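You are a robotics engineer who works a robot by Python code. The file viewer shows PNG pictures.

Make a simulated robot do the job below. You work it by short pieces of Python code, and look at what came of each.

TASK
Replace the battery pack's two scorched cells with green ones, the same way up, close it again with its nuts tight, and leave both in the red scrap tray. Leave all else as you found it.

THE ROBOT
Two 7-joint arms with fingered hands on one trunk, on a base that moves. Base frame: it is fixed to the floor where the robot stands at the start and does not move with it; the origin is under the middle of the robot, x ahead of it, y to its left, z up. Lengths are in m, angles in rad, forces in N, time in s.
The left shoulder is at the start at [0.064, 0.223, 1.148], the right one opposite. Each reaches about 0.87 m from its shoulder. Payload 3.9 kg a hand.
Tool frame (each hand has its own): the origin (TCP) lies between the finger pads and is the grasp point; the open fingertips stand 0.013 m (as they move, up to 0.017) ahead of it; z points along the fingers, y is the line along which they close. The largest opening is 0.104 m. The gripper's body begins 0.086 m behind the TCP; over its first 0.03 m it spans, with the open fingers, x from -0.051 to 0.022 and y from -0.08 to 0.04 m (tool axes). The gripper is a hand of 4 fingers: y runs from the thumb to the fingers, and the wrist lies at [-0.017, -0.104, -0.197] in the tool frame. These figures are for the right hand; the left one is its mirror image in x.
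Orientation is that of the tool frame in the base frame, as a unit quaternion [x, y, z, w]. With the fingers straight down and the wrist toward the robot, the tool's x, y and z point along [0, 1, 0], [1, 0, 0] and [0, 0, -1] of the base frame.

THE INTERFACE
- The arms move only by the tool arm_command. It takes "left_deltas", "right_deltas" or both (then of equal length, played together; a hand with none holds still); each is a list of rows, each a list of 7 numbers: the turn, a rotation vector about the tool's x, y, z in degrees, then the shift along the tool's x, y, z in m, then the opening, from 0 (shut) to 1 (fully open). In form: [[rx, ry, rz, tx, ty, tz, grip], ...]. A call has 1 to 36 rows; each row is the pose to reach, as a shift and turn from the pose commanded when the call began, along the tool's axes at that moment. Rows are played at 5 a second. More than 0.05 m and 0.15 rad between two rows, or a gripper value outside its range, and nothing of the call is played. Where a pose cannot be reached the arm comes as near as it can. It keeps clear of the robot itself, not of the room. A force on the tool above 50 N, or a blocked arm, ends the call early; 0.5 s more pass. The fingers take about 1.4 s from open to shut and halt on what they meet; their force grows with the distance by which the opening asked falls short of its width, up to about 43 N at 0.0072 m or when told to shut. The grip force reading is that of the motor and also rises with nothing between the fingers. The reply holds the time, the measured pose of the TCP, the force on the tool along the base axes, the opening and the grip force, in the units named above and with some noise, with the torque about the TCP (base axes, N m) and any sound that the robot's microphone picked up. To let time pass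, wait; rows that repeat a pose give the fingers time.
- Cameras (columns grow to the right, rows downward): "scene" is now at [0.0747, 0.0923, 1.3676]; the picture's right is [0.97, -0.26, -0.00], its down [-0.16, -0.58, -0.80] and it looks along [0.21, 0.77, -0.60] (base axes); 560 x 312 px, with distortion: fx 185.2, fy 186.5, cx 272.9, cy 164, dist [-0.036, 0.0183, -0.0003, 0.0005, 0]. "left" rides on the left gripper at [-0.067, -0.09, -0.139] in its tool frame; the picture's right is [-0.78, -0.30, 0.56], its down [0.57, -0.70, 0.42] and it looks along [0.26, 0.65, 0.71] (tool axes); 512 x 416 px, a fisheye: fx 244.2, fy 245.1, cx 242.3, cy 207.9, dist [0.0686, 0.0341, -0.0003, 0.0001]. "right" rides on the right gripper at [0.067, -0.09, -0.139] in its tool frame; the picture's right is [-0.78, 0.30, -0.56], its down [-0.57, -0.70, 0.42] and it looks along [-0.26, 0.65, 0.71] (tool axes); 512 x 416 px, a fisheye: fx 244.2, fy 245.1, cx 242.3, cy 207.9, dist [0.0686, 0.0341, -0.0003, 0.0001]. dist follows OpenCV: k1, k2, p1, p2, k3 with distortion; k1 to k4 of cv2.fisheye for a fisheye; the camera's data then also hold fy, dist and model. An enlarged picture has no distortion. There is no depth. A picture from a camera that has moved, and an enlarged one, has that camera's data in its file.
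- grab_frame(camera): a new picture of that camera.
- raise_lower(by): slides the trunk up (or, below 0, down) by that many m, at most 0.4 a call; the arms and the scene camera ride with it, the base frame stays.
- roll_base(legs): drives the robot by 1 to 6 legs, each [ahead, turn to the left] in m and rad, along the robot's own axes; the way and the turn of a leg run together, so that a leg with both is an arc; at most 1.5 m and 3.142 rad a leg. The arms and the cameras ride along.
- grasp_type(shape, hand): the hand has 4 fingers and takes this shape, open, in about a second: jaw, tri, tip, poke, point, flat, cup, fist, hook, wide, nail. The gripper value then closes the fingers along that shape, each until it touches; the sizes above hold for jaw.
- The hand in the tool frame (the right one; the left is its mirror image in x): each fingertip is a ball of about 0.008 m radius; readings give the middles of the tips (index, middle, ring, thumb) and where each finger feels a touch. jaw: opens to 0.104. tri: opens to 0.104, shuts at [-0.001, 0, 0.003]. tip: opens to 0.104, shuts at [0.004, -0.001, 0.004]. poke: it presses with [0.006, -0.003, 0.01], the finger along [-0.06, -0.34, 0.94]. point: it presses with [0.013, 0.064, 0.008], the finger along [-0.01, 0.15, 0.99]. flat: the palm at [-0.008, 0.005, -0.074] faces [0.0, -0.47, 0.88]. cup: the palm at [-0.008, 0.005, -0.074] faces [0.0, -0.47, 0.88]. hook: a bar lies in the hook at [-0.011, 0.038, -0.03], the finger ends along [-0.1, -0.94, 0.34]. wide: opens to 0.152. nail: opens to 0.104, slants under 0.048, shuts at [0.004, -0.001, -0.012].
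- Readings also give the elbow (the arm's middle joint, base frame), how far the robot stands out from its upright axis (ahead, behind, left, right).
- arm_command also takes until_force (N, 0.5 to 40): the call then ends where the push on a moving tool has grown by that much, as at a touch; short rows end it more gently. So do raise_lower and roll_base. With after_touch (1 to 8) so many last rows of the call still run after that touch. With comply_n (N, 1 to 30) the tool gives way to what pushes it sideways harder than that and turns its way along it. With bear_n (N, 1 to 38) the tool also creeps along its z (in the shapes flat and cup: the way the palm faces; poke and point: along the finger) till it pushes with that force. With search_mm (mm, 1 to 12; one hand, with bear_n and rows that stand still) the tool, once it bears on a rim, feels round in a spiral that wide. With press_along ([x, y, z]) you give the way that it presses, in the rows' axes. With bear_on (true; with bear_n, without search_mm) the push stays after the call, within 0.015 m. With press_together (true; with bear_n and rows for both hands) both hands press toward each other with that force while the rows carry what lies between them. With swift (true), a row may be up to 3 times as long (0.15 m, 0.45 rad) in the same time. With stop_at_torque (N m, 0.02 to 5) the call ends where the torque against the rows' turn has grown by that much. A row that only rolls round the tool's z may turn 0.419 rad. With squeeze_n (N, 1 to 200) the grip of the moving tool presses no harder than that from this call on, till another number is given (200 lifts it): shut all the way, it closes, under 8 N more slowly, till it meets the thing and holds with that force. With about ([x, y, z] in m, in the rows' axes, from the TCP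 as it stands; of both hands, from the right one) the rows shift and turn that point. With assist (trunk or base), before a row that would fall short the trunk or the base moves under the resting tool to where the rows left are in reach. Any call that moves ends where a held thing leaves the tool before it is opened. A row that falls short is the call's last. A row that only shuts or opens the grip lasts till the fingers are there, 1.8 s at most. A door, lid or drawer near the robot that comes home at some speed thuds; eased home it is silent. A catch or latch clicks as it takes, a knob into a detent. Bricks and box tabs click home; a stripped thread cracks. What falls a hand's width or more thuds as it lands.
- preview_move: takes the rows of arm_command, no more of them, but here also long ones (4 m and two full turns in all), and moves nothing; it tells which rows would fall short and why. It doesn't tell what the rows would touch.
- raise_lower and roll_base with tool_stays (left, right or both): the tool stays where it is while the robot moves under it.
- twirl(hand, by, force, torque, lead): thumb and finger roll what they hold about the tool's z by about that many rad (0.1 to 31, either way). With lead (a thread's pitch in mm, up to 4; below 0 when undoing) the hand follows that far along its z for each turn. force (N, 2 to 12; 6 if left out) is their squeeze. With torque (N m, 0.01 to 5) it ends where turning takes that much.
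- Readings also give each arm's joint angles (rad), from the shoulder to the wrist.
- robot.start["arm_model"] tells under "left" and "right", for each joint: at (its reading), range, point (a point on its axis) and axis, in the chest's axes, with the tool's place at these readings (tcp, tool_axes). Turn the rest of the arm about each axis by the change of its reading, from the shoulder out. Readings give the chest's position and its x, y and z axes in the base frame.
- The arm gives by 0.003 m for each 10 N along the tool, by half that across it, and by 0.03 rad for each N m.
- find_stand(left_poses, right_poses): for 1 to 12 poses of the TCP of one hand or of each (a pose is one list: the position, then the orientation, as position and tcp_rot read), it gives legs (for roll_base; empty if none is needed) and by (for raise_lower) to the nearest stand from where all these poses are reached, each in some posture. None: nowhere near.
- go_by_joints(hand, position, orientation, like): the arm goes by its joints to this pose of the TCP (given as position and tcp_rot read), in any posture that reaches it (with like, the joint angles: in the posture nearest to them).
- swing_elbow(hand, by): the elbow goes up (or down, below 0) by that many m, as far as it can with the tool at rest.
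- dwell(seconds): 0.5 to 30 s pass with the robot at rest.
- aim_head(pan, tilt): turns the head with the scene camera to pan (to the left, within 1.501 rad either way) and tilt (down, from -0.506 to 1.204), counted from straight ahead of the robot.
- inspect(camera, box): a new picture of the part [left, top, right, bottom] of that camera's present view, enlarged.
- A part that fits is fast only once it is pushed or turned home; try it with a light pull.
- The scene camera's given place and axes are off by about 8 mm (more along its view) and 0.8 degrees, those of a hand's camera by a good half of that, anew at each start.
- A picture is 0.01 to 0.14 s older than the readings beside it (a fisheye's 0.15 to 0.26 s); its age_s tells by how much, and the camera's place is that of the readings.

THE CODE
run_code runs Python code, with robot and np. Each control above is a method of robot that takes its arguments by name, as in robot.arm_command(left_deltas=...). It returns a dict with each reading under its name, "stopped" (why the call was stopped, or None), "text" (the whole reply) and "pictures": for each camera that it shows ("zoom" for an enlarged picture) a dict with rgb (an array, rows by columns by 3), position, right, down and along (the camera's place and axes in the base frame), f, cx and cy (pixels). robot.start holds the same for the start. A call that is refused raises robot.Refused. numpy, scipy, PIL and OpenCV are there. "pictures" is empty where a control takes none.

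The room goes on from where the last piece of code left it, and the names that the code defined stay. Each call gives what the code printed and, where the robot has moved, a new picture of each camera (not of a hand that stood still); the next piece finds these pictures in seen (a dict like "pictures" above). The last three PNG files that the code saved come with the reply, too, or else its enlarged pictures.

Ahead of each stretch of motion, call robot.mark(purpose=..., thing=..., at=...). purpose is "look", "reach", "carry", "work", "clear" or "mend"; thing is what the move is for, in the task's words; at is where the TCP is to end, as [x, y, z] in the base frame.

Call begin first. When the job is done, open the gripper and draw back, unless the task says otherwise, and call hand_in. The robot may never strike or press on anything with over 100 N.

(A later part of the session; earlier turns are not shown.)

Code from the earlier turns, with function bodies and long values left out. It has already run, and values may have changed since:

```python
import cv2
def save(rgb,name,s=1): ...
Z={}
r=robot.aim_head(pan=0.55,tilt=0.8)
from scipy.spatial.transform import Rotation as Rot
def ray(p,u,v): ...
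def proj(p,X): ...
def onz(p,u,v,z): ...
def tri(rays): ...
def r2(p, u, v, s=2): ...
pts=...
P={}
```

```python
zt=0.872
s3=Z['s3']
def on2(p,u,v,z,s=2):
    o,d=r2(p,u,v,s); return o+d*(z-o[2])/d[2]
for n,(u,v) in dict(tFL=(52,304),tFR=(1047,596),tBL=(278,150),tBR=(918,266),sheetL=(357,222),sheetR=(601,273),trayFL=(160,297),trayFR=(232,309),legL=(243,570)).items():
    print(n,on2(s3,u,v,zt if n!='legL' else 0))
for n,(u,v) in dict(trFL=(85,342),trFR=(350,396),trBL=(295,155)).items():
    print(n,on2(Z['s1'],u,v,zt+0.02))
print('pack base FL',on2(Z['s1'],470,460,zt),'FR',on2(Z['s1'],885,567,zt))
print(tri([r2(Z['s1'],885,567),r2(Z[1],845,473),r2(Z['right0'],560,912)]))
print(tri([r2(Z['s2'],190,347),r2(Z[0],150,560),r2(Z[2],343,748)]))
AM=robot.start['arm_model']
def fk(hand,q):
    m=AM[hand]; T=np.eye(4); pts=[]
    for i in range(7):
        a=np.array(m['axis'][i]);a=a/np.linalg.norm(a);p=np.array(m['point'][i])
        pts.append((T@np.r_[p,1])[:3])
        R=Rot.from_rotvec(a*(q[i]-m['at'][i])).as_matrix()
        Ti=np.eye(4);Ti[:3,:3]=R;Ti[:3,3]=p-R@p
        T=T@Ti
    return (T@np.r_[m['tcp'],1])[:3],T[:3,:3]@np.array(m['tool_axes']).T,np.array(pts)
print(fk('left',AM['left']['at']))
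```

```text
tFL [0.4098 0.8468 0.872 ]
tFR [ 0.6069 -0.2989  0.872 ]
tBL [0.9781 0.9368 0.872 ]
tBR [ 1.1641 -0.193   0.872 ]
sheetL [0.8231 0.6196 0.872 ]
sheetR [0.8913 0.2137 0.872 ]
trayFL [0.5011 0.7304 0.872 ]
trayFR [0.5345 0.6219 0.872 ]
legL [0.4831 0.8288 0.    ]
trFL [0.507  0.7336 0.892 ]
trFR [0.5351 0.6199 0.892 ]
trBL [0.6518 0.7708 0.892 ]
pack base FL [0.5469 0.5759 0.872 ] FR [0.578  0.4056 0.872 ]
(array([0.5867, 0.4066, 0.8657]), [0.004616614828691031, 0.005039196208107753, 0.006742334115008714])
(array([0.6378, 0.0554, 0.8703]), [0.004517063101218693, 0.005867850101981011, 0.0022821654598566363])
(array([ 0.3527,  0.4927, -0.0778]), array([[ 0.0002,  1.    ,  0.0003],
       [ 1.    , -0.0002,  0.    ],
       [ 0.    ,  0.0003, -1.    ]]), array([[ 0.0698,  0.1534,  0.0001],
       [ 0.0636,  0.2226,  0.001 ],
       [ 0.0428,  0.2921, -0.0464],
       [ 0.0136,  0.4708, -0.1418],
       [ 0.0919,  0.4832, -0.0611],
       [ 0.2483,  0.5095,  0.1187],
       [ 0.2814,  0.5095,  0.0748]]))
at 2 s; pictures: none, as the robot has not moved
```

```python
from scipy.optimize import least_squares
TH=0.172
U=np.array([np.cos(TH),np.sin(TH),0]);V=np.array([-np.sin(TH),np.cos(TH),0]);W=np.array([0,0,1.])
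def uv(u,v,z): return u*U+v*V+z*W
def touv(X): return np.array([X@U,X@V,X[2]])
def Rdown(a):  # tool z down, tool y at angle a (deg, ccw from table's u)
    y=np.cos(np.radians(a))*U+np.sin(np.radians(a))*V; z=-W
    return np.c_[np.cross(y,z),y,z]
def Rzy(z,y):
    z=np.array(z,float);z/=np.linalg.norm(z);y=np.array(y,float);y=y-z*(y@z);y/=np.linalg.norm(y)
    return np.c_[np.cross(y,z),y,z]
def ik(hand,p,R,stand,q0,w=0.003):
    c=np.array([stand[0],stand[1],stand[3]]);Rc=Rot.from_euler('z',stand[2]).as_matrix()
    pl=Rc.T@(p-c);Rl=Rc.T@R
    rg=np.array(AM[hand]['range']);mid=rg.mean(1);half=(rg[:,1]-rg[:,0])/2
    def f(q):
        a,b,_=fk(hand,q)
        return np.r_[a-pl,0.3*Rot.from_matrix(b@Rl.T).as_rotvec(),w*((q-mid)/half)**3]
    s=least_squares(f,np.clip(q0,rg[:,0]+1e-3,rg[:,1]-1e-3),bounds=(rg[:,0],rg[:,1]))
    return s.x,np.linalg.norm(s.fun[:6]),np.min(np.minimum(s.x-rg[:,0],rg[:,1]-s.x))
for k in P: print(k,touv(P[k]))
tests={'right':[('nutR',uv(0.69,0.30,0.95),Rdown(90)),('nutR45',uv(0.69,0.30,0.95),Rdown(50)),('rib',uv(0.69,0.385,0.95),Rdown(90)),('plate',uv(0.69,0.385,0.93),Rdown(0)),('spare',uv(0.657,-0.15,0.93),Rdown(45)),('park',uv(0.80,0.14,0.89),Rdown(90)),('hand',uv(0.62,0.28,1.08),Rzy(V,-W)),('hand2',uv(0.62,0.28,1.08),Rzy(V,U))],
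'left':[('nutL',uv(0.69,0.47,0.95),Rdown(-90)),('plate',uv(0.69,0.385,0.93),Rdown(0)),('cell',uv(0.67,0.4,0.93),Rdown(-45)),('tray',uv(0.69,0.59,0.9),Rdown(-45)),('park',uv(0.80,0.5,0.89),Rdown(-90)),('hand',uv(0.62,0.32,1.08),Rzy(-V,-W)),('hand2',uv(0.62,0.32,1.08),Rzy(-V,U))]}
for (su,sv,h) in [(0.18,0.28,1.147),(0.18,0.28,1.28),(0.24,0.28,1.28)]:
    b=uv(su,sv,0);print('stand',su,sv,h)
    for hand in tests:
        for n,p,R in tests[hand]:
            q,e,m=ik(hand,p,R,(b[0],b[1],TH,h),np.array(AM[hand]['at']))
            print('  ',hand,n,np.round(q,2),round(e,4),round(m,2))
```

```text
nutFR [0.6623 0.3106 0.9573]
nutBR [0.7099 0.311  0.9571]
nutFL [0.6731 0.4843 0.9452]
nutBL [0.7253 0.4867 0.9426]
postR [0.6874 0.3574 0.9534]
postL [0.6765 0.4227 0.9581]
spare1 [ 0.6564 -0.1079  0.9383]
spare2 [ 0.6561 -0.1463  0.9387]
holeF1 [ 0.657  -0.0694  0.8871]
holeB1 [ 0.7    -0.0692  0.8872]
holeF5 [ 0.6506 -0.2205  0.8903]
stand 0.18 0.28 1.147
   right nutR [ 2.4   0.48 -2.48  1.61 -2.6  -0.68 -1.62] 0.0 0.08
   right nutR45 [ 1.53  1.03 -1.45  1.82 -1.62  0.78 -2.84] 0.0001 0.16
   right rib [ 2.41  0.28 -2.41  1.46 -2.55 -0.67 -1.49] 0.0 0.16
   right plate [ 1.91  0.51 -1.7   1.63 -1.87  1.17 -1.51] 0.0 0.84
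   right spare [-0.53  2.52 -0.11  1.67 -2.85 -0.74 -1.59] 0.0001 0.01
   right park [ 2.    0.61 -2.55  1.14 -2.79 -0.98 -1.77] 0.0 0.01
   right hand [ 0.79  1.26 -0.7   2.05 -1.03  0.99 -0.84] 0.0 0.46
   right hand2 [ 0.32  1.26 -0.57  2.27 -1.69 -0.01 -1.83] 0.0 0.24
   left nutL [ 0.78  1.28 -0.62  1.96  1.96 -1.28 -0.82] 0.0 0.55
   left plate [ 1.    1.17 -1.15  2.37  0.7  -1.41  1.47] 0.0 0.15
   left cell [ 0.51  1.13 -0.56  2.35  1.07 -1.18  0.35] 0.0 0.16
   left tray [ 0.09  1.41 -0.14  2.11  1.55 -0.98 -0.25] 0.0 0.41
   left park [ 0.98  0.99 -0.81  1.36  1.9  -1.36 -1.12] 0.0 0.65
   left hand [ 0.74  1.49 -0.48  2.37  2.24 -0.92  2.49] 0.0001 0.15
   left hand2 [-0.08 -0.4  -0.02  2.51  0.89 -1.45  0.78] 0.0172 0.0
stand 0.18 0.28 1.28
   right nutR [ 2.09  0.37 -2.46  1.49 -2.52 -0.53 -1.84] 0.0 0.1
   right nutR45 [ 1.6   0.84 -1.85  1.7  -1.79  0.42 -2.64] 0.0001 0.36
   right rib [ 2.11  0.16 -2.41  1.33 -2.51 -0.52 -1.68] 0.0 0.15
   right plate [ 1.71  0.33 -1.82  1.5  -2.11  1.07 -1.35] 0.0 0.73
   right spare [ 1.74  1.44 -2.57  1.49 -2.86 -0.59 -1.9 ] 0.0337 0.0
   right park [ 1.68  0.47 -2.51  0.9  -2.76 -0.92 -1.89] 0.0 0.05
   right hand [ 0.59  1.16 -0.85  1.98 -1.17  0.84 -1.07] 0.0 0.53
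   right hand2 [ 0.7   1.27 -1.32  2.05 -1.83 -0.48 -1.78] 0.0 0.47
   left nutL [ 0.6   1.13 -0.72  1.87  1.75 -1.15 -0.96] 0.0 0.65
   left plate [ 0.46  0.83 -0.98  2.13  0.22 -1.36  1.24] 0.0 0.38
   left cell [ 0.3   0.96 -0.72  2.18  0.76 -1.    0.24] 0.0 0.33
   left tray [ 0.1   1.23 -0.43  1.95  1.35 -0.79 -0.35] 0.0 0.56
   left park [ 0.83  0.77 -0.77  1.14  1.73 -1.28 -1.31] 0.0 0.73
   left hand [ 0.43  1.27 -0.58  2.33  1.86 -0.88  2.39] 0.0001 0.18
   left hand2 [-0.3   0.52 -0.26  2.37  1.41 -0.54  0.66] 0.0001 0.14
stand 0.24 0.28 1.28
   right nutR [ 2.15  0.44 -2.42  1.72 -2.44 -0.39 -1.95] 0.0 0.14
   right nutR45 [ 1.6   0.89 -1.82  1.93 -2.09  0.52 -2.3 ] 0.0 0.58
   right rib [ 2.18  0.21 -2.36  1.56 -2.39 -0.38 -1.8 ] 0.0 0.21
   right plate [ 1.79  0.3  -1.85  1.67 -2.12  1.13 -1.15] 0.0 0.7
   right spare [-0.95  2.4   0.07  1.67 -2.66 -0.57 -1.99] 0.0001 0.16
   right park [ 1.8   0.59 -2.54  1.26 -2.71 -0.74 -2.  ] 0.0 0.03
   right hand [ 0.33  1.16 -0.64  2.17 -1.34  0.88 -0.95] 0.0 0.35
   right hand2 [ 0.46  1.32 -1.21  2.2  -1.83 -0.48 -1.93] 0.0 0.31
   left nutL [ 0.39  1.23 -0.6   2.1   1.7  -1.1  -0.89] 0.0 0.41
   left plate [-0.08  0.27 -0.64  2.21 -0.23 -1.47  0.66] 0.0 0.3
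   left cell [ 0.    0.79 -0.55  2.35  0.6  -1.16  0.12] 0.0 0.16
   left tray [-0.12  1.42 -0.38  2.14  1.34 -0.62 -0.27] 0.0 0.37
   left park [ 0.65  0.95 -0.75  1.51  1.73 -1.2  -1.18] 0.0 0.81
   left hand [-0.07  0.62 -0.16  2.51  1.41 -1.48  2.46] 0.0004 0.0
   left hand2 [-0.59  0.14 -0.18  2.51  1.34 -0.89  0.47] 0.0005 0.0
at 2 s; pictures: none, as the robot has not moved
```

```python
tests['right']+= [('cellR',uv(0.67,0.37,0.93),Rdown(45)),('parkplate',uv(0.66,0.12,0.885),Rdown(0)),('hand3',uv(0.62,0.26,1.08),Rzy(V,U+W*-1))]
tests['left']+=[('hand3',uv(0.62,0.30,1.08),Rzy(-V,U+W*-1))]
for (su,sv,h) in [(0.17,0.26,1.25),(0.2,0.24,1.25)]:
    b=uv(su,sv,0);print('stand',su,sv,h)
    for hand in tests:
        for n,p,R in tests[hand]:
            q,e,m=ik(hand,p,R,(b[0],b[1],TH,h),np.array([0.5,1.1,-0.7,1.9,1.4,-1.15,0]))
            print('  ',hand,n,np.round(q,2),round(e,4),round(m,2),fk(hand,q)[2][3])
```

```text
stand 0.17 0.26 1.25
   right nutR [ 1.01  0.71 -1.07  1.79  1.48 -1.02 -0.45] 0.0 0.73 [ 0.3276 -0.3485 -0.0924]
   right nutR45 [ 0.92  0.76 -1.16  2.    0.79 -1.01  0.58] 0.0 0.51 [ 0.309  -0.3654 -0.1104]
   right rib [ 1.12  0.49 -1.15  1.62  1.42 -0.99 -0.35] 0.0 0.89 [ 0.3535 -0.2808 -0.0913]
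   right plate [ 1.32  0.38 -1.58  1.74  0.64 -1.4   1.82] 0.0 0.6 [ 0.3712 -0.2333 -0.0564]
   right spare [-0.14  1.25  0.03  1.89  1.6  -1.03 -0.63] 0.0 0.62 [ 0.0734 -0.4982 -0.0936]
   right park [ 0.93  0.67 -0.85  1.22  1.67 -1.22 -1.09] 0.0 0.79 [ 0.3199 -0.3465 -0.111 ]
   right hand [ 0.42  0.88 -0.49  2.32  1.54 -1.14  2.64] 0.0001 0.2 [ 0.2044 -0.4276 -0.1613]
   right hand2 [ 0.01  0.79 -0.74  2.26  0.11 -0.09  2.02] 0.0 0.25 [ 0.0937 -0.4152 -0.2169]
   right cellR [ 0.98  0.56 -1.3   1.9   0.61 -1.06  0.84] 0.0 0.62 [ 0.3301 -0.3095 -0.1233]
   right parkplate [ 0.05  0.5  -0.61  2.14 -0.01 -1.38  0.78] 0.0 0.38 [ 0.1086 -0.3455 -0.2609]
   right hand3 [-0.06  0.38 -0.34  2.46  0.87 -1.17  1.86] 0.0001 0.06 [ 0.0799 -0.3209 -0.2735]
   left nutL [ 0.64  1.18 -0.68  1.84  1.82 -1.21 -0.98] 0.0 0.67 [ 0.2196  0.4657 -0.0738]
   left plate [ 0.57  0.98 -1.01  2.19  0.36 -1.34  1.29] 0.0 0.32 [ 0.2246  0.4343 -0.1338]
   left cell [ 0.33  1.03 -0.64  2.21  0.89 -1.02  0.2 ] 0.0 0.31 [ 0.1723  0.455  -0.1446]
   left tray [ 0.11  1.25 -0.34  1.93  1.43 -0.87 -0.4 ] 0.0 0.58 [ 0.1187  0.4931 -0.096 ]
   left park [ 0.88  0.81 -0.78  1.11  1.78 -1.33 -1.33] 0.0 0.67 [ 0.3021  0.383  -0.0992]
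   left hand [ 0.45  1.34 -0.49  2.31  2.01 -0.92  2.34] 0.0 0.21 [ 0.1716  0.4922 -0.0529]
   left hand2 [-0.28  0.49 -0.16  2.41  1.4  -0.64  0.74] 0.0001 0.11 [ 0.013   0.3527 -0.254 ]
   left hand3 [-0.1   0.48 -0.21  2.47  1.04 -1.15  1.81] 0.0001 0.04 [ 0.0685  0.3514 -0.2605]
stand 0.2 0.24 1.25
   right nutR [ 1.    0.71 -1.11  1.88  1.41 -1.   -0.34] 0.0 0.63 [ 0.3269 -0.3479 -0.0946]
   right nutR45 [ 0.91  0.72 -1.2   2.06  0.71 -1.06  0.67] 0.0 0.45 [ 0.3092 -0.3581 -0.1184]
   right rib [ 1.12  0.48 -1.19  1.7   1.35 -0.96 -0.24] 0.0 0.81 [ 0.354  -0.2773 -0.092 ]
   right plate [ 1.38  0.33 -1.63  1.78  0.68 -1.43  1.92] 0.0 0.57 [ 0.3743 -0.2137 -0.0447]
   right spare [-0.28  1.2   0.14  2.03  1.53 -1.04 -0.57] 0.0 0.48 [ 0.0433 -0.4943 -0.1014]
   right park [ 0.87  0.74 -0.88  1.41  1.64 -1.16 -0.98] 0.0 0.85 [ 0.3062 -0.3651 -0.1157]
   right hand [ 0.27  0.61 -0.42  2.4   1.31 -1.36  2.69] 0.0001 0.11 [ 0.1768 -0.3746 -0.2256]
   right hand2 [-0.06  0.74 -0.79  2.3  -0.07 -0.13  2.09] 0.0 0.21 [ 0.0741 -0.4027 -0.2285]
   right cellR [ 1.    0.52 -1.34  1.94  0.55 -1.1   0.93] 0.0 0.58 [ 0.3328 -0.2981 -0.1255]
   right parkplate [-0.07  0.35 -0.62  2.18 -0.16 -1.42  0.69] 0.0 0.33 [ 0.0731 -0.3052 -0.2788]
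   right hand3 [-0.2   0.04 -0.4   2.51  0.65 -1.38  1.7 ] 0.0002 0.0 [ 0.0373 -0.2229 -0.2889]
   left nutL [ 0.5   1.25 -0.57  1.94  1.84 -1.2  -1.  ] 0.0 0.57 [ 0.1881  0.4818 -0.0703]
   left plate [ 0.06  0.42 -0.53  2.22  0.   -1.52  0.68] 0.0 0.3 [ 0.1153  0.3255 -0.2682]
   left cell [ 0.14  1.01 -0.49  2.3   0.87 -1.08  0.13] 0.0 0.21 [ 0.1303  0.458  -0.1606]
   left tray [-0.07  1.28 -0.19  1.99  1.47 -0.87 -0.46] 0.0 0.53 [ 0.0869  0.4988 -0.0895]
   left park [ 0.79  0.93 -0.75  1.28  1.81 -1.31 -1.3 ] 0.0 0.7 [ 0.2735  0.4148 -0.0999]
   left hand [ 0.24  1.4  -0.3   2.39  2.06 -0.93  2.3 ] 0.0001 0.12 [ 0.1344  0.5033 -0.0459]
   left hand2 [-0.41  0.49 -0.07  2.48  1.52 -0.68  0.65] 0.0001 0.04 [-0.0241  0.3526 -0.2436]
   left hand3 [-0.16 -0.4  -0.01  2.51  0.69 -1.84  1.34] 0.0034 0.0 [ 0.061   0.1103 -0.2676]
at 2 s; pictures: none, as the robot has not moved
```

```python
last={}
def show(r,keys=None,h=None):
    last.update({k:v for k,v in r.items() if k not in('pictures','text')})
    out=[]
    for l in r['text'].split('\n'):
        if any(l.startswith(x) for x in ('chest axes','stands out','trunk travel','left_elbow','right_elbow')): continue
        if h and l.startswith(('left_' if h=='right' else 'right_')): continue
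        if h and l.startswith(('chest','robot x','head pan')): continue
        out.append(l)
    print('\n'.join(out))
b=uv(0.16,0.27,0)
def endp(legs):
    x,y,t=0.0005,-0.0002,-0.004
    for L,a in legs:
        if abs(a)<1e-9: x+=L*np.cos(t);y+=L*np.sin(t)
        else:
            x+=L/a*(np.sin(t+a)-np.sin(t));y-=L/a*(np.cos(t+a)-np.cos(t))
        t+=a
    return np.array([x,y,t])
s=least_squares(lambda p:endp([[0.04,p[0]],[p[1],0],[0.04,p[2]]])-np.array([b[0],b[1],TH]),[1.2,0.25,-1.0])
legs=[[0.04,s.x[0]],[s.x[1],0],[0.04,s.x[2]]];print(legs)
robot.mark(purpose='reach',thing='battery pack',at=list(b+Rot.from_euler('z',TH).apply([0.476,0.065,1.184])))
r=robot.raise_lower(by=0.10)
r=robot.roll_base(legs=[[float(a),float(c)] for a,c in legs])
show(r)
r=robot.aim_head(pan=0.15,tilt=0.95)
```

```text
[[0.04, np.float64(1.3547415223012629)], [np.float64(0.2505349055863957), 0], [0.04, np.float64(-1.178741522301263)]]
time_s: 11.5
left_position: [0.3716, 0.8434, 1.1688]
left_tcp_rot: [0.64, 0.768, 0.0, -0.001]
left_ft_force: [-0.3, -0.8, 0.2]
left_wrist_torque: [0.0, -0.01, 0.0]
left_gripper_width: 0.1036
left_gripper_force: 0.0
left_shape: jaw
left_fingertips: [[-0.0122, 0.0592, 0.0031], [0.0108, 0.0599, 0.0034], [0.0344, 0.0596, 0.0002], [0.0, -0.0597, 0.0007]]
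left_joint angles: [-0.305, 0.951, 1.019, 2.323, 1.367, -1.785, 0.154]
right_position: [0.569, 0.4434, 1.1825]
right_tcp_rot: [0.641, 0.767, 0.0, 0.0]
right_ft_force: [0.7, -0.2, 0.2]
right_wrist_torque: [0.02, -0.01, -0.02]
right_gripper_width: 0.1035
right_gripper_force: 0.0
right_shape: jaw
right_fingertips: [[0.0114, 0.0589, 0.0028], [-0.0112, 0.0608, 0.0027], [-0.0355, 0.0601, 0.0002], [-0.0001, -0.0603, 0.0004]]
right_joint angles: [1.712, 0.728, -1.1, 1.796, -1.915, 1.658, -1.756]
robot x, y, heading: [0.1097, 0.2966, 0.179]
chest position: [0.1116, 0.295, 1.2454]
head pan, tilt: [0.552, 0.799]
at 13 s; pictures: scene, right, left
```

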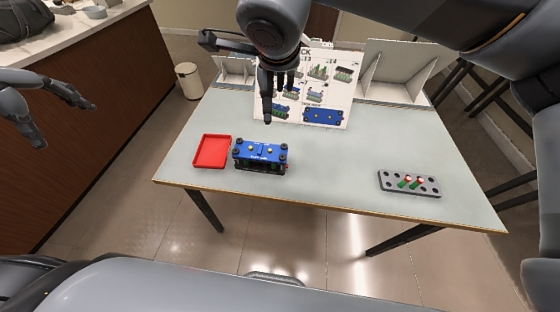

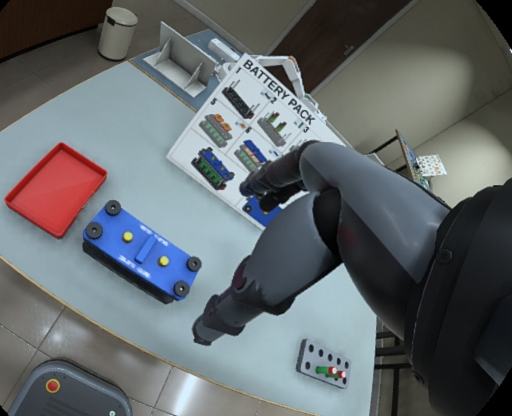

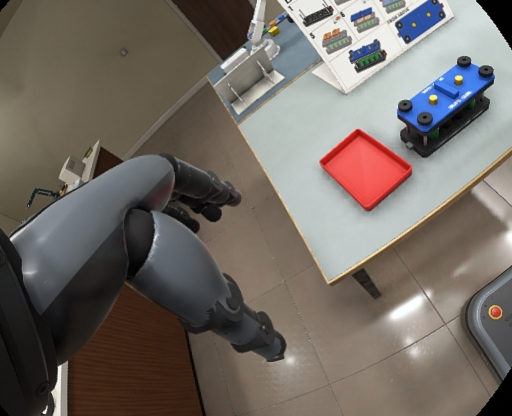

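```python
show(r)
def zoom(cam,box,key=None,name=None,s=2):
    p=robot.inspect(camera=cam,box=[int(round(x)) for x in box])['pictures']['zoom']
    p=dict(p);p['cam']=cam
    if key: Z[key]=p
    if name: save(p['rgb'],name,s)
    return p
for k,c in {0:'right',1:'left',2:'left','scene0':'scene','right0':'right','s1':'scene','s2':'scene','s3':'scene'}.items():
    Z[k]=dict(Z[k]);Z[k]['cam']=c
zoom('scene',[215,125,309,182],'s4','z0.png')
zoom('right',[78,190,205,310],'r1','z1.png')
zoom('left',[390,50,500,160],'l1','z2.png')
```

```text
time_s: 12.8
left_position: [0.3714, 0.8432, 1.1689]
left_tcp_rot: [0.64, 0.768, 0.0, -0.001]
left_ft_force: [-0.4, -0.3, 0.9]
left_wrist_torque: [0.0, 0.04, -0.04]
left_gripper_width: 0.1036
left_gripper_force: 0.1
left_shape: jaw
left_fingertips: [[-0.0122, 0.0592, 0.0031], [0.0108, 0.0599, 0.0034], [0.0344, 0.0596, 0.0002], [0.0, -0.0597, 0.0007]]
left_joint angles: [-0.305, 0.951, 1.019, 2.323, 1.367, -1.785, 0.154]
right_position: [0.5689, 0.4434, 1.1825]
right_tcp_rot: [0.641, 0.767, 0.0, 0.0]
right_ft_force: [-0.1, -0.3, 0.1]
right_wrist_torque: [0.0, -0.02, -0.01]
right_gripper_width: 0.1035
right_gripper_force: 0.1
right_shape: jaw
right_fingertips: [[0.0114, 0.0589, 0.0028], [-0.0112, 0.0608, 0.0027], [-0.0355, 0.0601, 0.0002], [-0.0001, -0.0603, 0.0004]]
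right_joint angles: [1.712, 0.728, -1.1, 1.796, -1.915, 1.658, -1.756]
robot x, y, heading: [0.1097, 0.2966, 0.179]
chest position: [0.1118, 0.2946, 1.2454]
head pan, tilt: [0.15, 0.951]
at 13 s; pictures: z0.png, z1.png, z2.png
```

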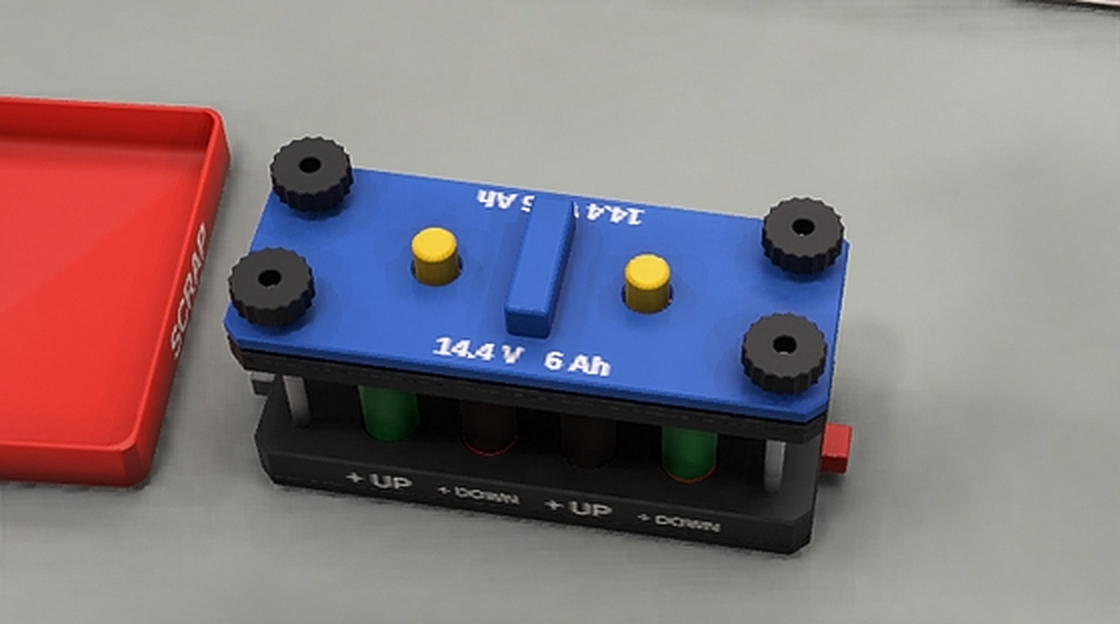

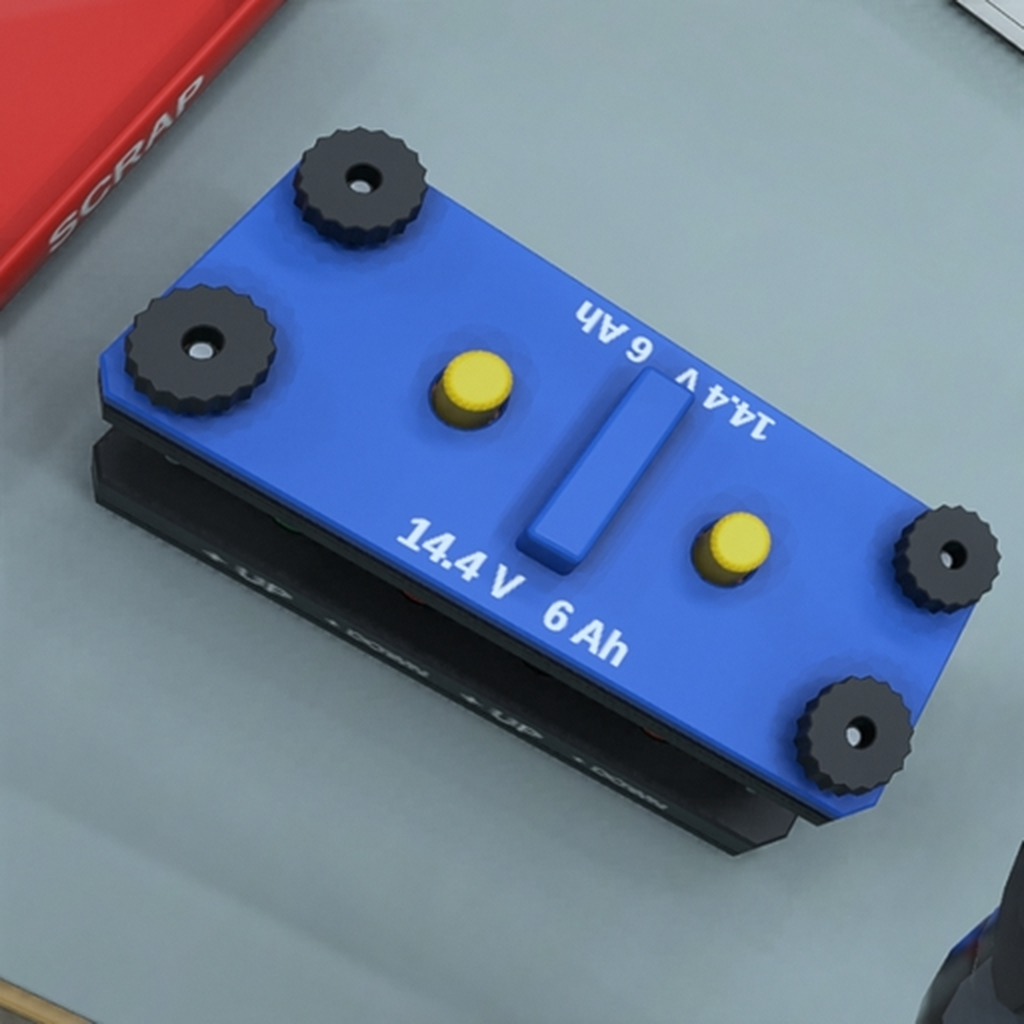

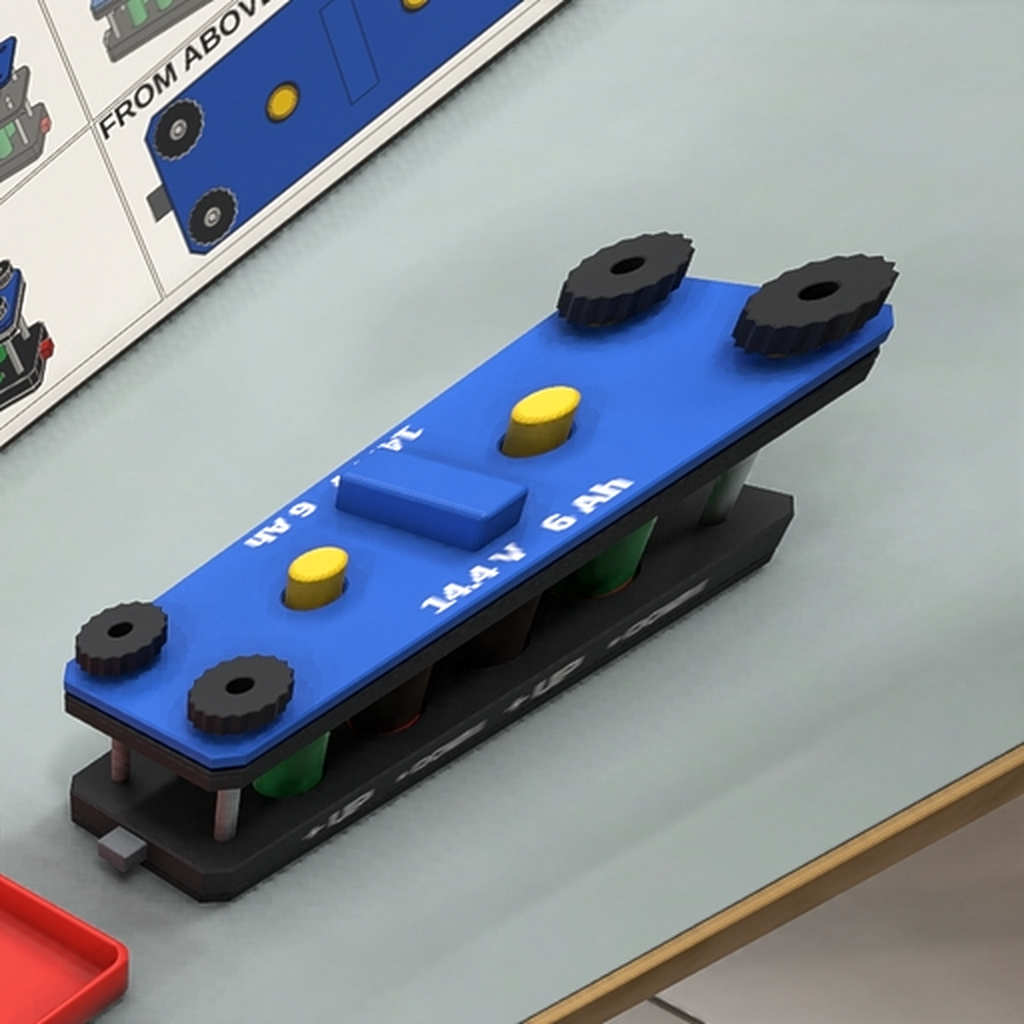

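```python
zoom('scene',[365,155,455,207],'s5','z0.png')
zoom('right',[280,325,366,405],'r2','z1.png')
```

```text
at 13 s; pictures: z0.png, z1.png
```

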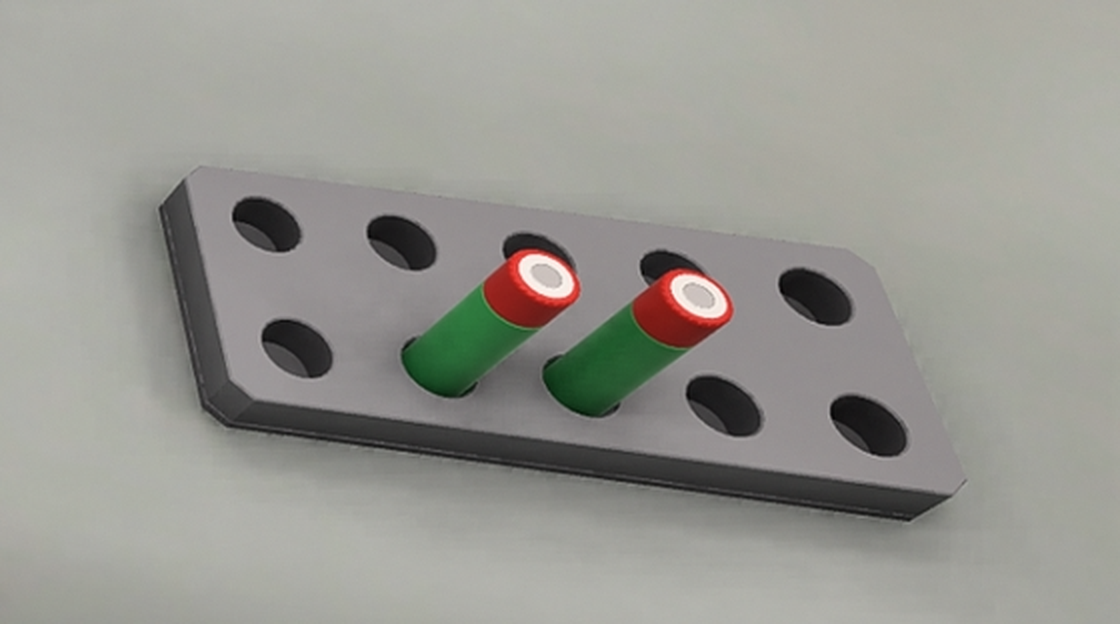

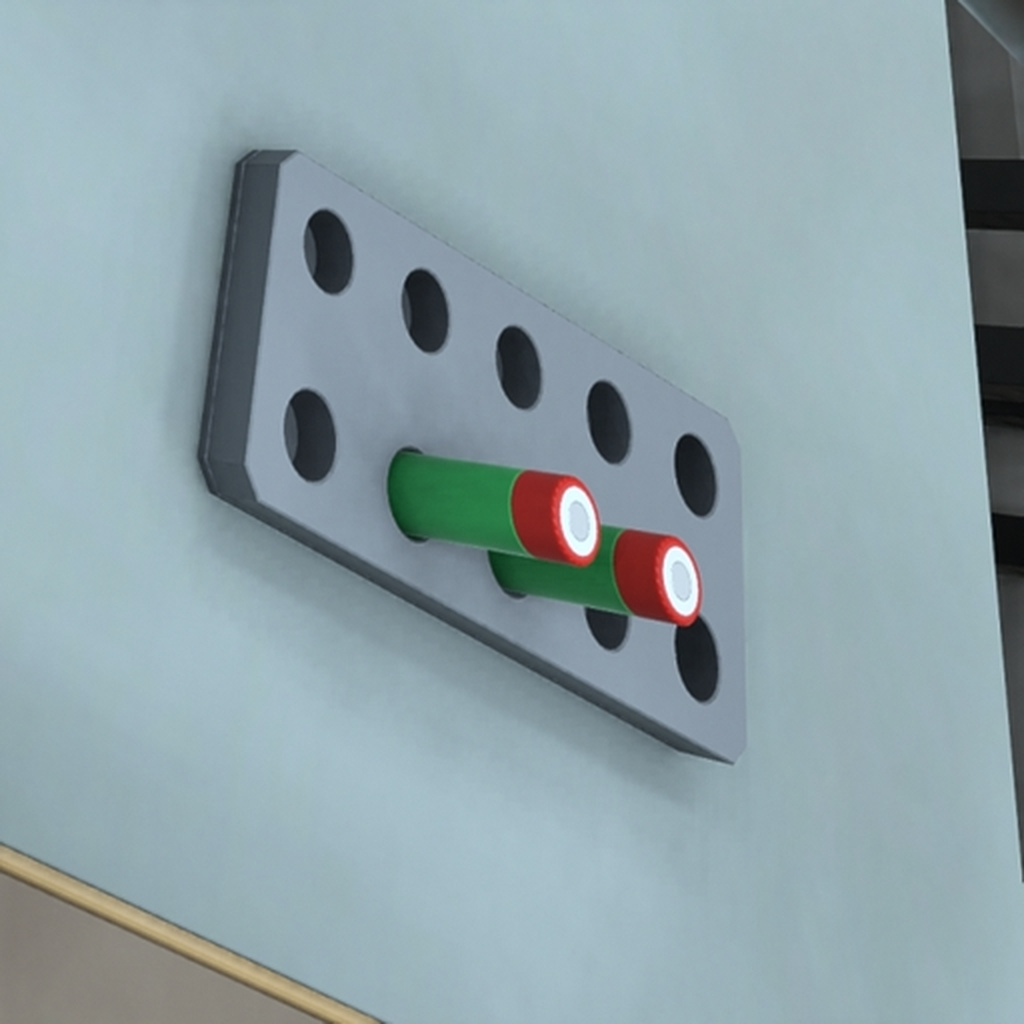

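```python
OBS=[]
keyof={id(v):k for k,v in Z.items()}
def add(key,**kw):
    for n,(u,v) in kw.items(): OBS.append((key,n,(u+0.5)/2-0.5,(v+0.5)/2-0.5))
add('s1',nutFR=(866,322),nutBR=(925,253),nutFL=(459,227),nutBL=(532,163),postR=(778,265),postL=(608,226))
add(1,nutFR=(593,213),nutBR=(484,138),postR=(393,337),postL=(179,557))
add('right0',nutFR=(454,513),nutBR=(630,451),postR=(285,329))
add('scene0',nutFR=(699,368),nutBR=(779,332),nutFL=(367,147),nutBL=(444,123),postR=(629,286),postL=(488,195))
add('s2',spare1=(455,197),spare2=(599,233),holeF1=(261,282),holeB1=(272,194),holeF5=(810,424),holeB5=(797,326))
add(0,spare1=(626,455),spare2=(799,551),holeF1=(290,475),holeB1=(338,299))
add(2,spare1=(462,328),spare2=(589,199),holeF1=(321,651),holeB1=(180,658),holeF5=(791,191))
add('s4',nutFR=(785,344),nutBR=(803,227),nutFL=(270,278),nutBL=(310,164),postR=(648,271),postL=(434,244))
add('r1',nutFR=(861,733),nutBR=(953,555),nutFL=(203,343),nutBL=(364,179),postR=(740,542),postL=(478,380))
add('l1',nutFR=(819,291),nutBR=(629,266),nutFL=(240,686),nutBL=(121,630),postR=(546,405),postL=(318,564))
add('s5',spare1=(546,276),spare2=(698,296),holeF1=(297,348),holeB1=(266,224),holeF5=(868,425),holeB5=(815,296))
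add('r2',spare1=(578,521),spare2=(682,580),holeF1=(310,435),holeB1=(329,251),holeF5=(697,659),holeB5=(696,475))
CAL={c:np.zeros(6) for c in('scene','left','right')}
def corr(p,cal=None):
    c=(cal or CAL)[p['cam']]
    Rc=np.c_[p['right'],p['down'],p['along']]
    u_,_,vt=np.linalg.svd(Rc);Rc=u_@vt
    q=dict(p);q['position']=np.array(p['position'])+Rc@c[:3]
    R2=Rc@Rot.from_rotvec(c[3:]).as_matrix()
    q['right'],q['down'],q['along']=R2[:,0],R2[:,1],R2[:,2]
    return q
def bundle(verbose=True,extra=None):
    names=sorted({o[1] for o in OBS})
    keys=list({o[0] for o in OBS})
    for n in names:
        if n not in P: P[n]=tri([ray(corr(Z[o[0]]),o[2],o[3]) for o in OBS if o[1]==n])[0]
    cams=['scene','left','right']
    x0=np.r_[np.concatenate([CAL[c] for c in cams]),np.concatenate([P[n] for n in names]),np.zeros(6*len(keys))]
    sig=np.r_[[.006,.006,.01],[.012]*3,[.004]*3,[.007]*3,[.004]*3,[.007]*3]
    sv=np.tile(np.r_[[.0003]*3,[.0007]*3],len(keys))
    def f(x):
        cal={c:x[6*i:6*i+6] for i,c in enumerate(cams)}
        X={n:x[18+3*i:21+3*i] for i,n in enumerate(names)}
        off=18+3*len(names)
        cz={k:corr(Z[k],{Z[k]['cam']:cal[Z[k]['cam']]+x[off+6*i:off+6*i+6]}) for i,k in enumerate(keys)}
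        res=[(proj(cz[k],X[n])-[u,v])/0.6 for k,n,u,v in OBS]
        ex=extra(X,cal) if extra else []
        return np.r_[np.concatenate(res),x[:18]/sig,x[off:]/sv,ex]
    s=least_squares(f,x0,x_scale=1e-3)
    cov=np.linalg.inv(s.jac.T@s.jac);sd=np.sqrt(np.diag(cov))
    for i,c in enumerate(cams):
        CAL[c]=s.x[6*i:6*i+6]
        if verbose: print(c,CAL[c]*1000,sd[6*i:6*i+6]*1000)
    for i,n in enumerate(names):
        P[n]=s.x[18+3*i:21+3*i]
        if verbose: print(n,P[n],touv(P[n]),sd[18+3*i:21+3*i]*1000)
    e=s.fun[:2*len(OBS)].reshape(-1,2)*0.6
    print('rms px',np.sqrt((e**2).mean()),'cost',s.cost,'worst',[(OBS[i][:2],np.round(e[i],1)) for i in np.argsort(-np.linalg.norm(e,axis=1))[:4]])
bundle()
```

```text
scene [-4.4689  2.4986 -3.5567  3.2851 17.4424 -5.2806] [2.0205 2.6322 2.0358 2.8787 2.2816 1.3855]
left [ 1.6105 -3.5401  5.7075  3.8409 -5.4958  4.2021] [1.8564 2.1788 1.8972 3.5418 2.4932 1.5721]
right [ 4.7412  3.3432  0.4757 -2.3522 -5.5295 -8.6671] [2.3191 1.7549 1.71   2.4767 2.9614 1.3699]
holeB1 [0.7134 0.044  0.8787] [ 0.7104 -0.0787  0.8787] [1.476  1.7542 2.7816]
holeB5 [ 0.741  -0.1138  0.8789] [ 0.7106 -0.239   0.8789] [1.6956 1.8611 2.8941]
holeF1 [0.67   0.0364 0.8786] [ 0.6664 -0.0788  0.8786] [1.4126 1.7168 2.7348]
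holeF5 [ 0.6971 -0.1211  0.8793] [ 0.6661 -0.2386  0.8793] [1.6177 1.8166 2.8497]
nutBL [0.6216 0.5809 0.958 ] [0.7119 0.4659 0.958 ] [1.351  1.6393 2.6178]
nutBR [0.649  0.4234 0.9583] [0.7119 0.3061 0.9583] [1.2504 1.6558 2.5898]
nutFL [0.5743 0.5727 0.9579] [0.6638 0.466  0.9579] [1.2961 1.6039 2.5762]
nutFR [0.6019 0.4151 0.9584] [0.664  0.3059 0.9584] [1.2146 1.6183 2.5484]
postL [0.6058 0.5316 0.9554] [0.6879 0.4201 0.9554] [1.2948 1.6261 2.5726]
postR [0.6175 0.4645 0.9556] [0.6879 0.352  0.9556] [1.2543 1.6312 2.5607]
spare1 [ 0.6767 -0.0029  0.9303] [ 0.6663 -0.1186  0.9303] [1.4114 1.7268 2.7561]
spare2 [ 0.6837 -0.042   0.9306] [ 0.6665 -0.1584  0.9306] [1.4629 1.7457 2.7828]
rms px 0.21468481543409954 cost 14.945308905594704 worst [(('scene0', 'nutFR'), array([-0.7, -0.2])), (('s1', 'nutBR'), array([-0.3, -0.4])), (('s2', 'spare1'), array([0.1, 0.5])), (('r2', 'holeF5'), array([ 0.5, -0.3]))]
at 13 s; pictures: none, as the robot has not moved
```

```python
def oz(key,u,v,z,s=2): return touv(on2(corr(Z[key]),u,v,z,s))
def ou(key,u,v,u0,s=2):
    o,d=r2(corr(Z[key]),u,v,s);o=touv(o);d=touv(d);return o+d*(u0-o[0])/d[0]
def t3(*a):
    X,e=tri([r2(corr(Z[k]),u,v) for k,u,v in a]);return touv(X),np.array(e)*1000
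print('nut dia',np.linalg.norm(oz('r1',125,345,.958)-oz('r1',277,345,.958)),np.linalg.norm(oz('s4',741,346,.958)-oz('s4',826,346,.958)))
print('post dia',np.linalg.norm(oz('r1',443,381,.955)-oz('r1',513,381,.955)))
print('lid front edge corner R',t3(('s4',806,415),('s1',880,385),('r1',835,808),('right0',465,630)))
print('lid front edge corner L',t3(('s4',238,338),('r1',108,395),('l1',245,752)))
print('base FR bottom',t3(('s4',790,552),('s1',885,567),('r1',735,854),('right0',560,912),(1,845,473)))
print('rib',t3(('s4',545,313),('r1',573,560),('s1',678,282),('l1',526,493)),t3(('s4',507,308),('r1',528,532),('s1',644,272),('l1',483,516)),t3(('s4',574,203),('r1',692,390)))
for n,(u,v) in dict(nutfront_top=(783,378),nutfront_bot=(781,393)).items(): print(n,ou('s4',u,v,0.664-0.0135))
for v in (385,392,398,403,412,418): pass
zoom('scene',[270,150,300,178],'tmp','z0.png')
zoom('left',[392,105,432,152],'tmp2','z1.png')
```

```text
nut dia 0.025699339257114897 0.025718065008633398
post dia 0.014134033627192405
lid front edge corner R (array([0.6517, 0.2978, 0.942 ]), array([0.9472, 1.7372, 1.2126, 1.3557]))
lid front edge corner L (array([0.6504, 0.4744, 0.9438]), array([0.1734, 0.1795, 0.3412]))
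base FR bottom (array([0.6507, 0.297 , 0.8632]), array([0.7625, 0.9796, 0.7124, 0.4306, 1.3379]))
rib (array([0.6655, 0.3799, 0.9553]), array([0.9344, 0.9539, 0.8633, 0.7282])) (array([0.6651, 0.3918, 0.957 ]), array([0.2607, 0.315 , 0.7234, 0.6377])) (array([0.7142, 0.3805, 0.9531]), array([0.4023, 0.4023]))
nutfront_top [0.6505 0.305  0.9598]
nutfront_bot [0.6505 0.3051 0.9523]
at 13 s; pictures: z0.png, z1.png
```

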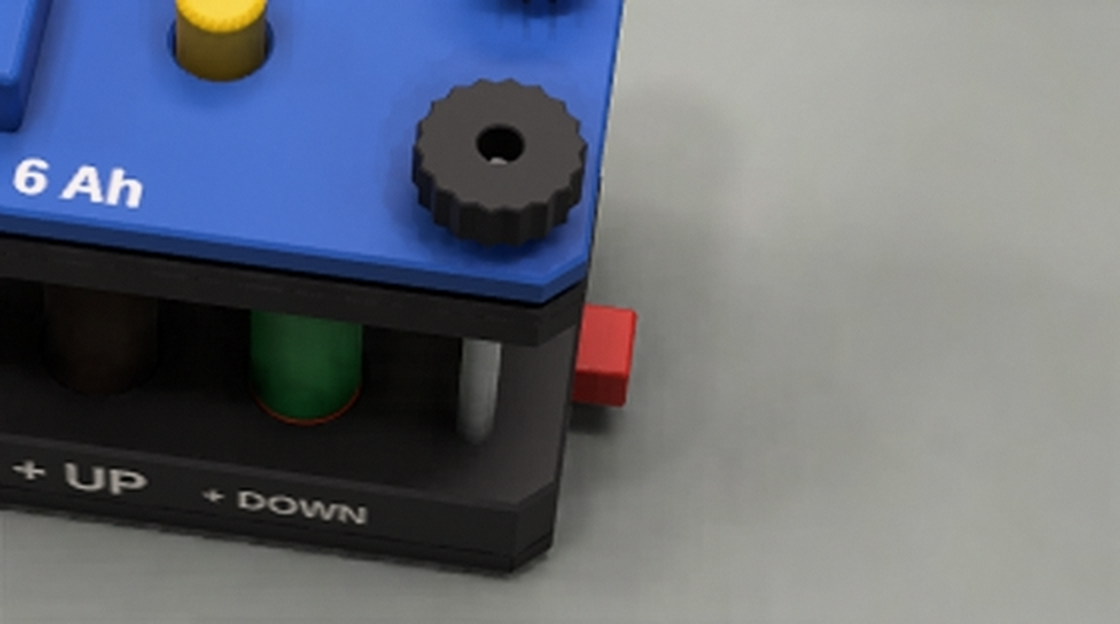

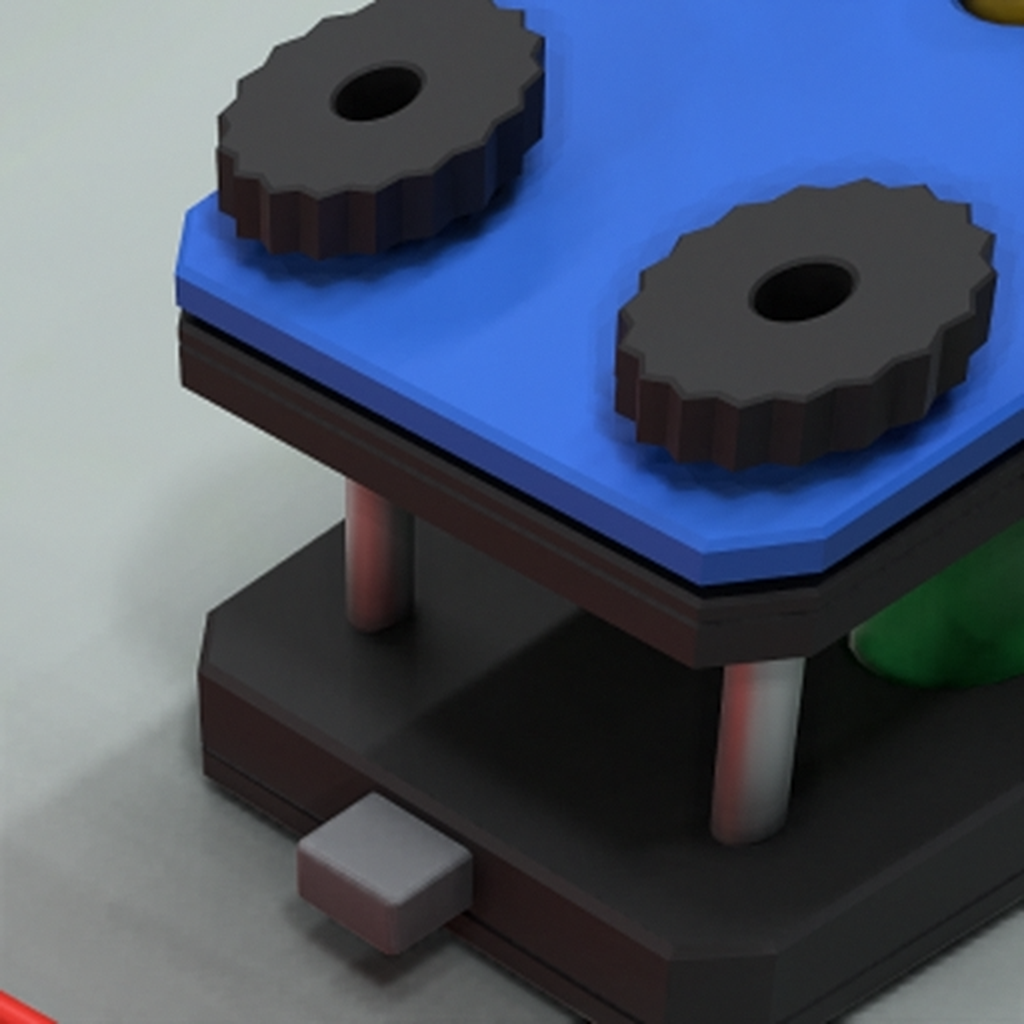

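```python
def ov(key,u,v,v0,s=2):
    o,d=r2(corr(Z[key]),u,v,s);o=touv(o);d=touv(d);return o+d*(v0-o[1])/d[1]
print('check FL',oz('tmp2',804,290,.958), oz('tmp2',379,92,.958))
for n,(u,v) in dict(lidtop=(706,540),lidchamf=(706,553),lidbot=(703,585),platetop=(701,598),platebot=(696,666),basetop=(669,958),lidtopB=(176,272),lidbotB=(177,303),platetopB=(180,313),platebotB=(182,385),basetopB=(199,672),basebotB=(204,773)).items(): print(n,ov('tmp2',u,v,0.386+0.094))
print('nut wheel',oz('tmp2',739,405,.9578))
X=oz('tmp2',739,405,.9578); print(ov('tmp2',737,470,X[1]))
print('stud base',oz('tmp2',750,822,.880),oz('tmp2',379,612,.880))
print('hole dia',np.linalg.norm(oz('tmp2',751,300,.958)-oz('tmp2',857,280,.958)))
for n,(u,v) in dict(lidtop=(541,278),lidbot=(540,301),platetop=(539,310),platebot=(538,345),basetop=(518,510),basebot=(513,572)).items(): print(n,ou('tmp',u,v,0.688-0.038))
```

```text
check FL [0.6638 0.4658 0.958 ] [0.7118 0.4658 0.958 ]
lidtop [0.6565 0.48   0.944 ]
lidchamf [0.6563 0.48   0.9423]
lidbot [0.6564 0.48   0.9379]
platetop [0.6565 0.48   0.936 ]
platebot [0.6564 0.48   0.9265]
basetop [0.6566 0.48   0.8804]
lidtopB [0.7208 0.48   0.9423]
lidbotB [0.721  0.48   0.9378]
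platetopB [0.7206 0.48   0.9366]
platebotB [0.7209 0.48   0.9259]
basetopB [0.7207 0.48   0.8797]
basebotB [0.7208 0.48   0.8615]
nut wheel [0.6576 0.4769 0.9578]
[0.6572 0.4769 0.9497]
stud base [0.6651 0.4643 0.88  ] [0.7134 0.4647 0.88  ]
hole dia 0.007158111738913969
lidtop [0.65   0.2975 0.9459]
lidbot [0.65   0.2972 0.9401]
platetop [0.65   0.2972 0.9378]
platebot [0.65   0.2968 0.9288]
basetop [0.65   0.297  0.8827]
basebot [0.65   0.2966 0.8641]
at 13 s; pictures: none, as the robot has not moved
```

```python
robot.mark(purpose='reach',thing='nuts',at=list(P['nutFR']))
r=robot.grasp_type(shape='tip',hand='right')
r=robot.grasp_type(shape='tip',hand='left')
show(r)
```

```text
time_s: 14.6
left_position: [0.3714, 0.8432, 1.1689]
left_tcp_rot: [0.64, 0.768, 0.0, -0.001]
left_ft_force: [0.2, 0.7, 0.1]
left_wrist_torque: [0.01, -0.03, 0.01]
left_gripper_width: 0.0983
left_gripper_force: 0.1
left_shape: tip
left_fingertips: [[-0.0122, 0.0581, 0.0027], [0.0103, -0.0037, -0.0418], [0.0301, -0.0078, -0.0493], [0.0, -0.0597, 0.0007]]
left_joint angles: [-0.305, 0.951, 1.019, 2.323, 1.367, -1.785, 0.154]
right_position: [0.5689, 0.4434, 1.1825]
right_tcp_rot: [0.641, 0.767, 0.0, 0.0]
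right_ft_force: [0.4, -0.3, 0.4]
right_wrist_torque: [-0.01, 0.0, 0.0]
right_gripper_width: 0.0983
right_gripper_force: 0.1
right_shape: tip
right_fingertips: [[0.012, 0.0575, 0.0034], [-0.0108, -0.0027, -0.0449], [-0.0306, -0.0074, -0.0543], [-0.0001, -0.0603, 0.0004]]
right_joint angles: [1.712, 0.728, -1.1, 1.796, -1.915, 1.658, -1.756]
robot x, y, heading: [0.1097, 0.2966, 0.179]
chest position: [0.1118, 0.2946, 1.2454]
head pan, tilt: [0.15, 0.951]
at 15 s; pictures: scene, right, left
```

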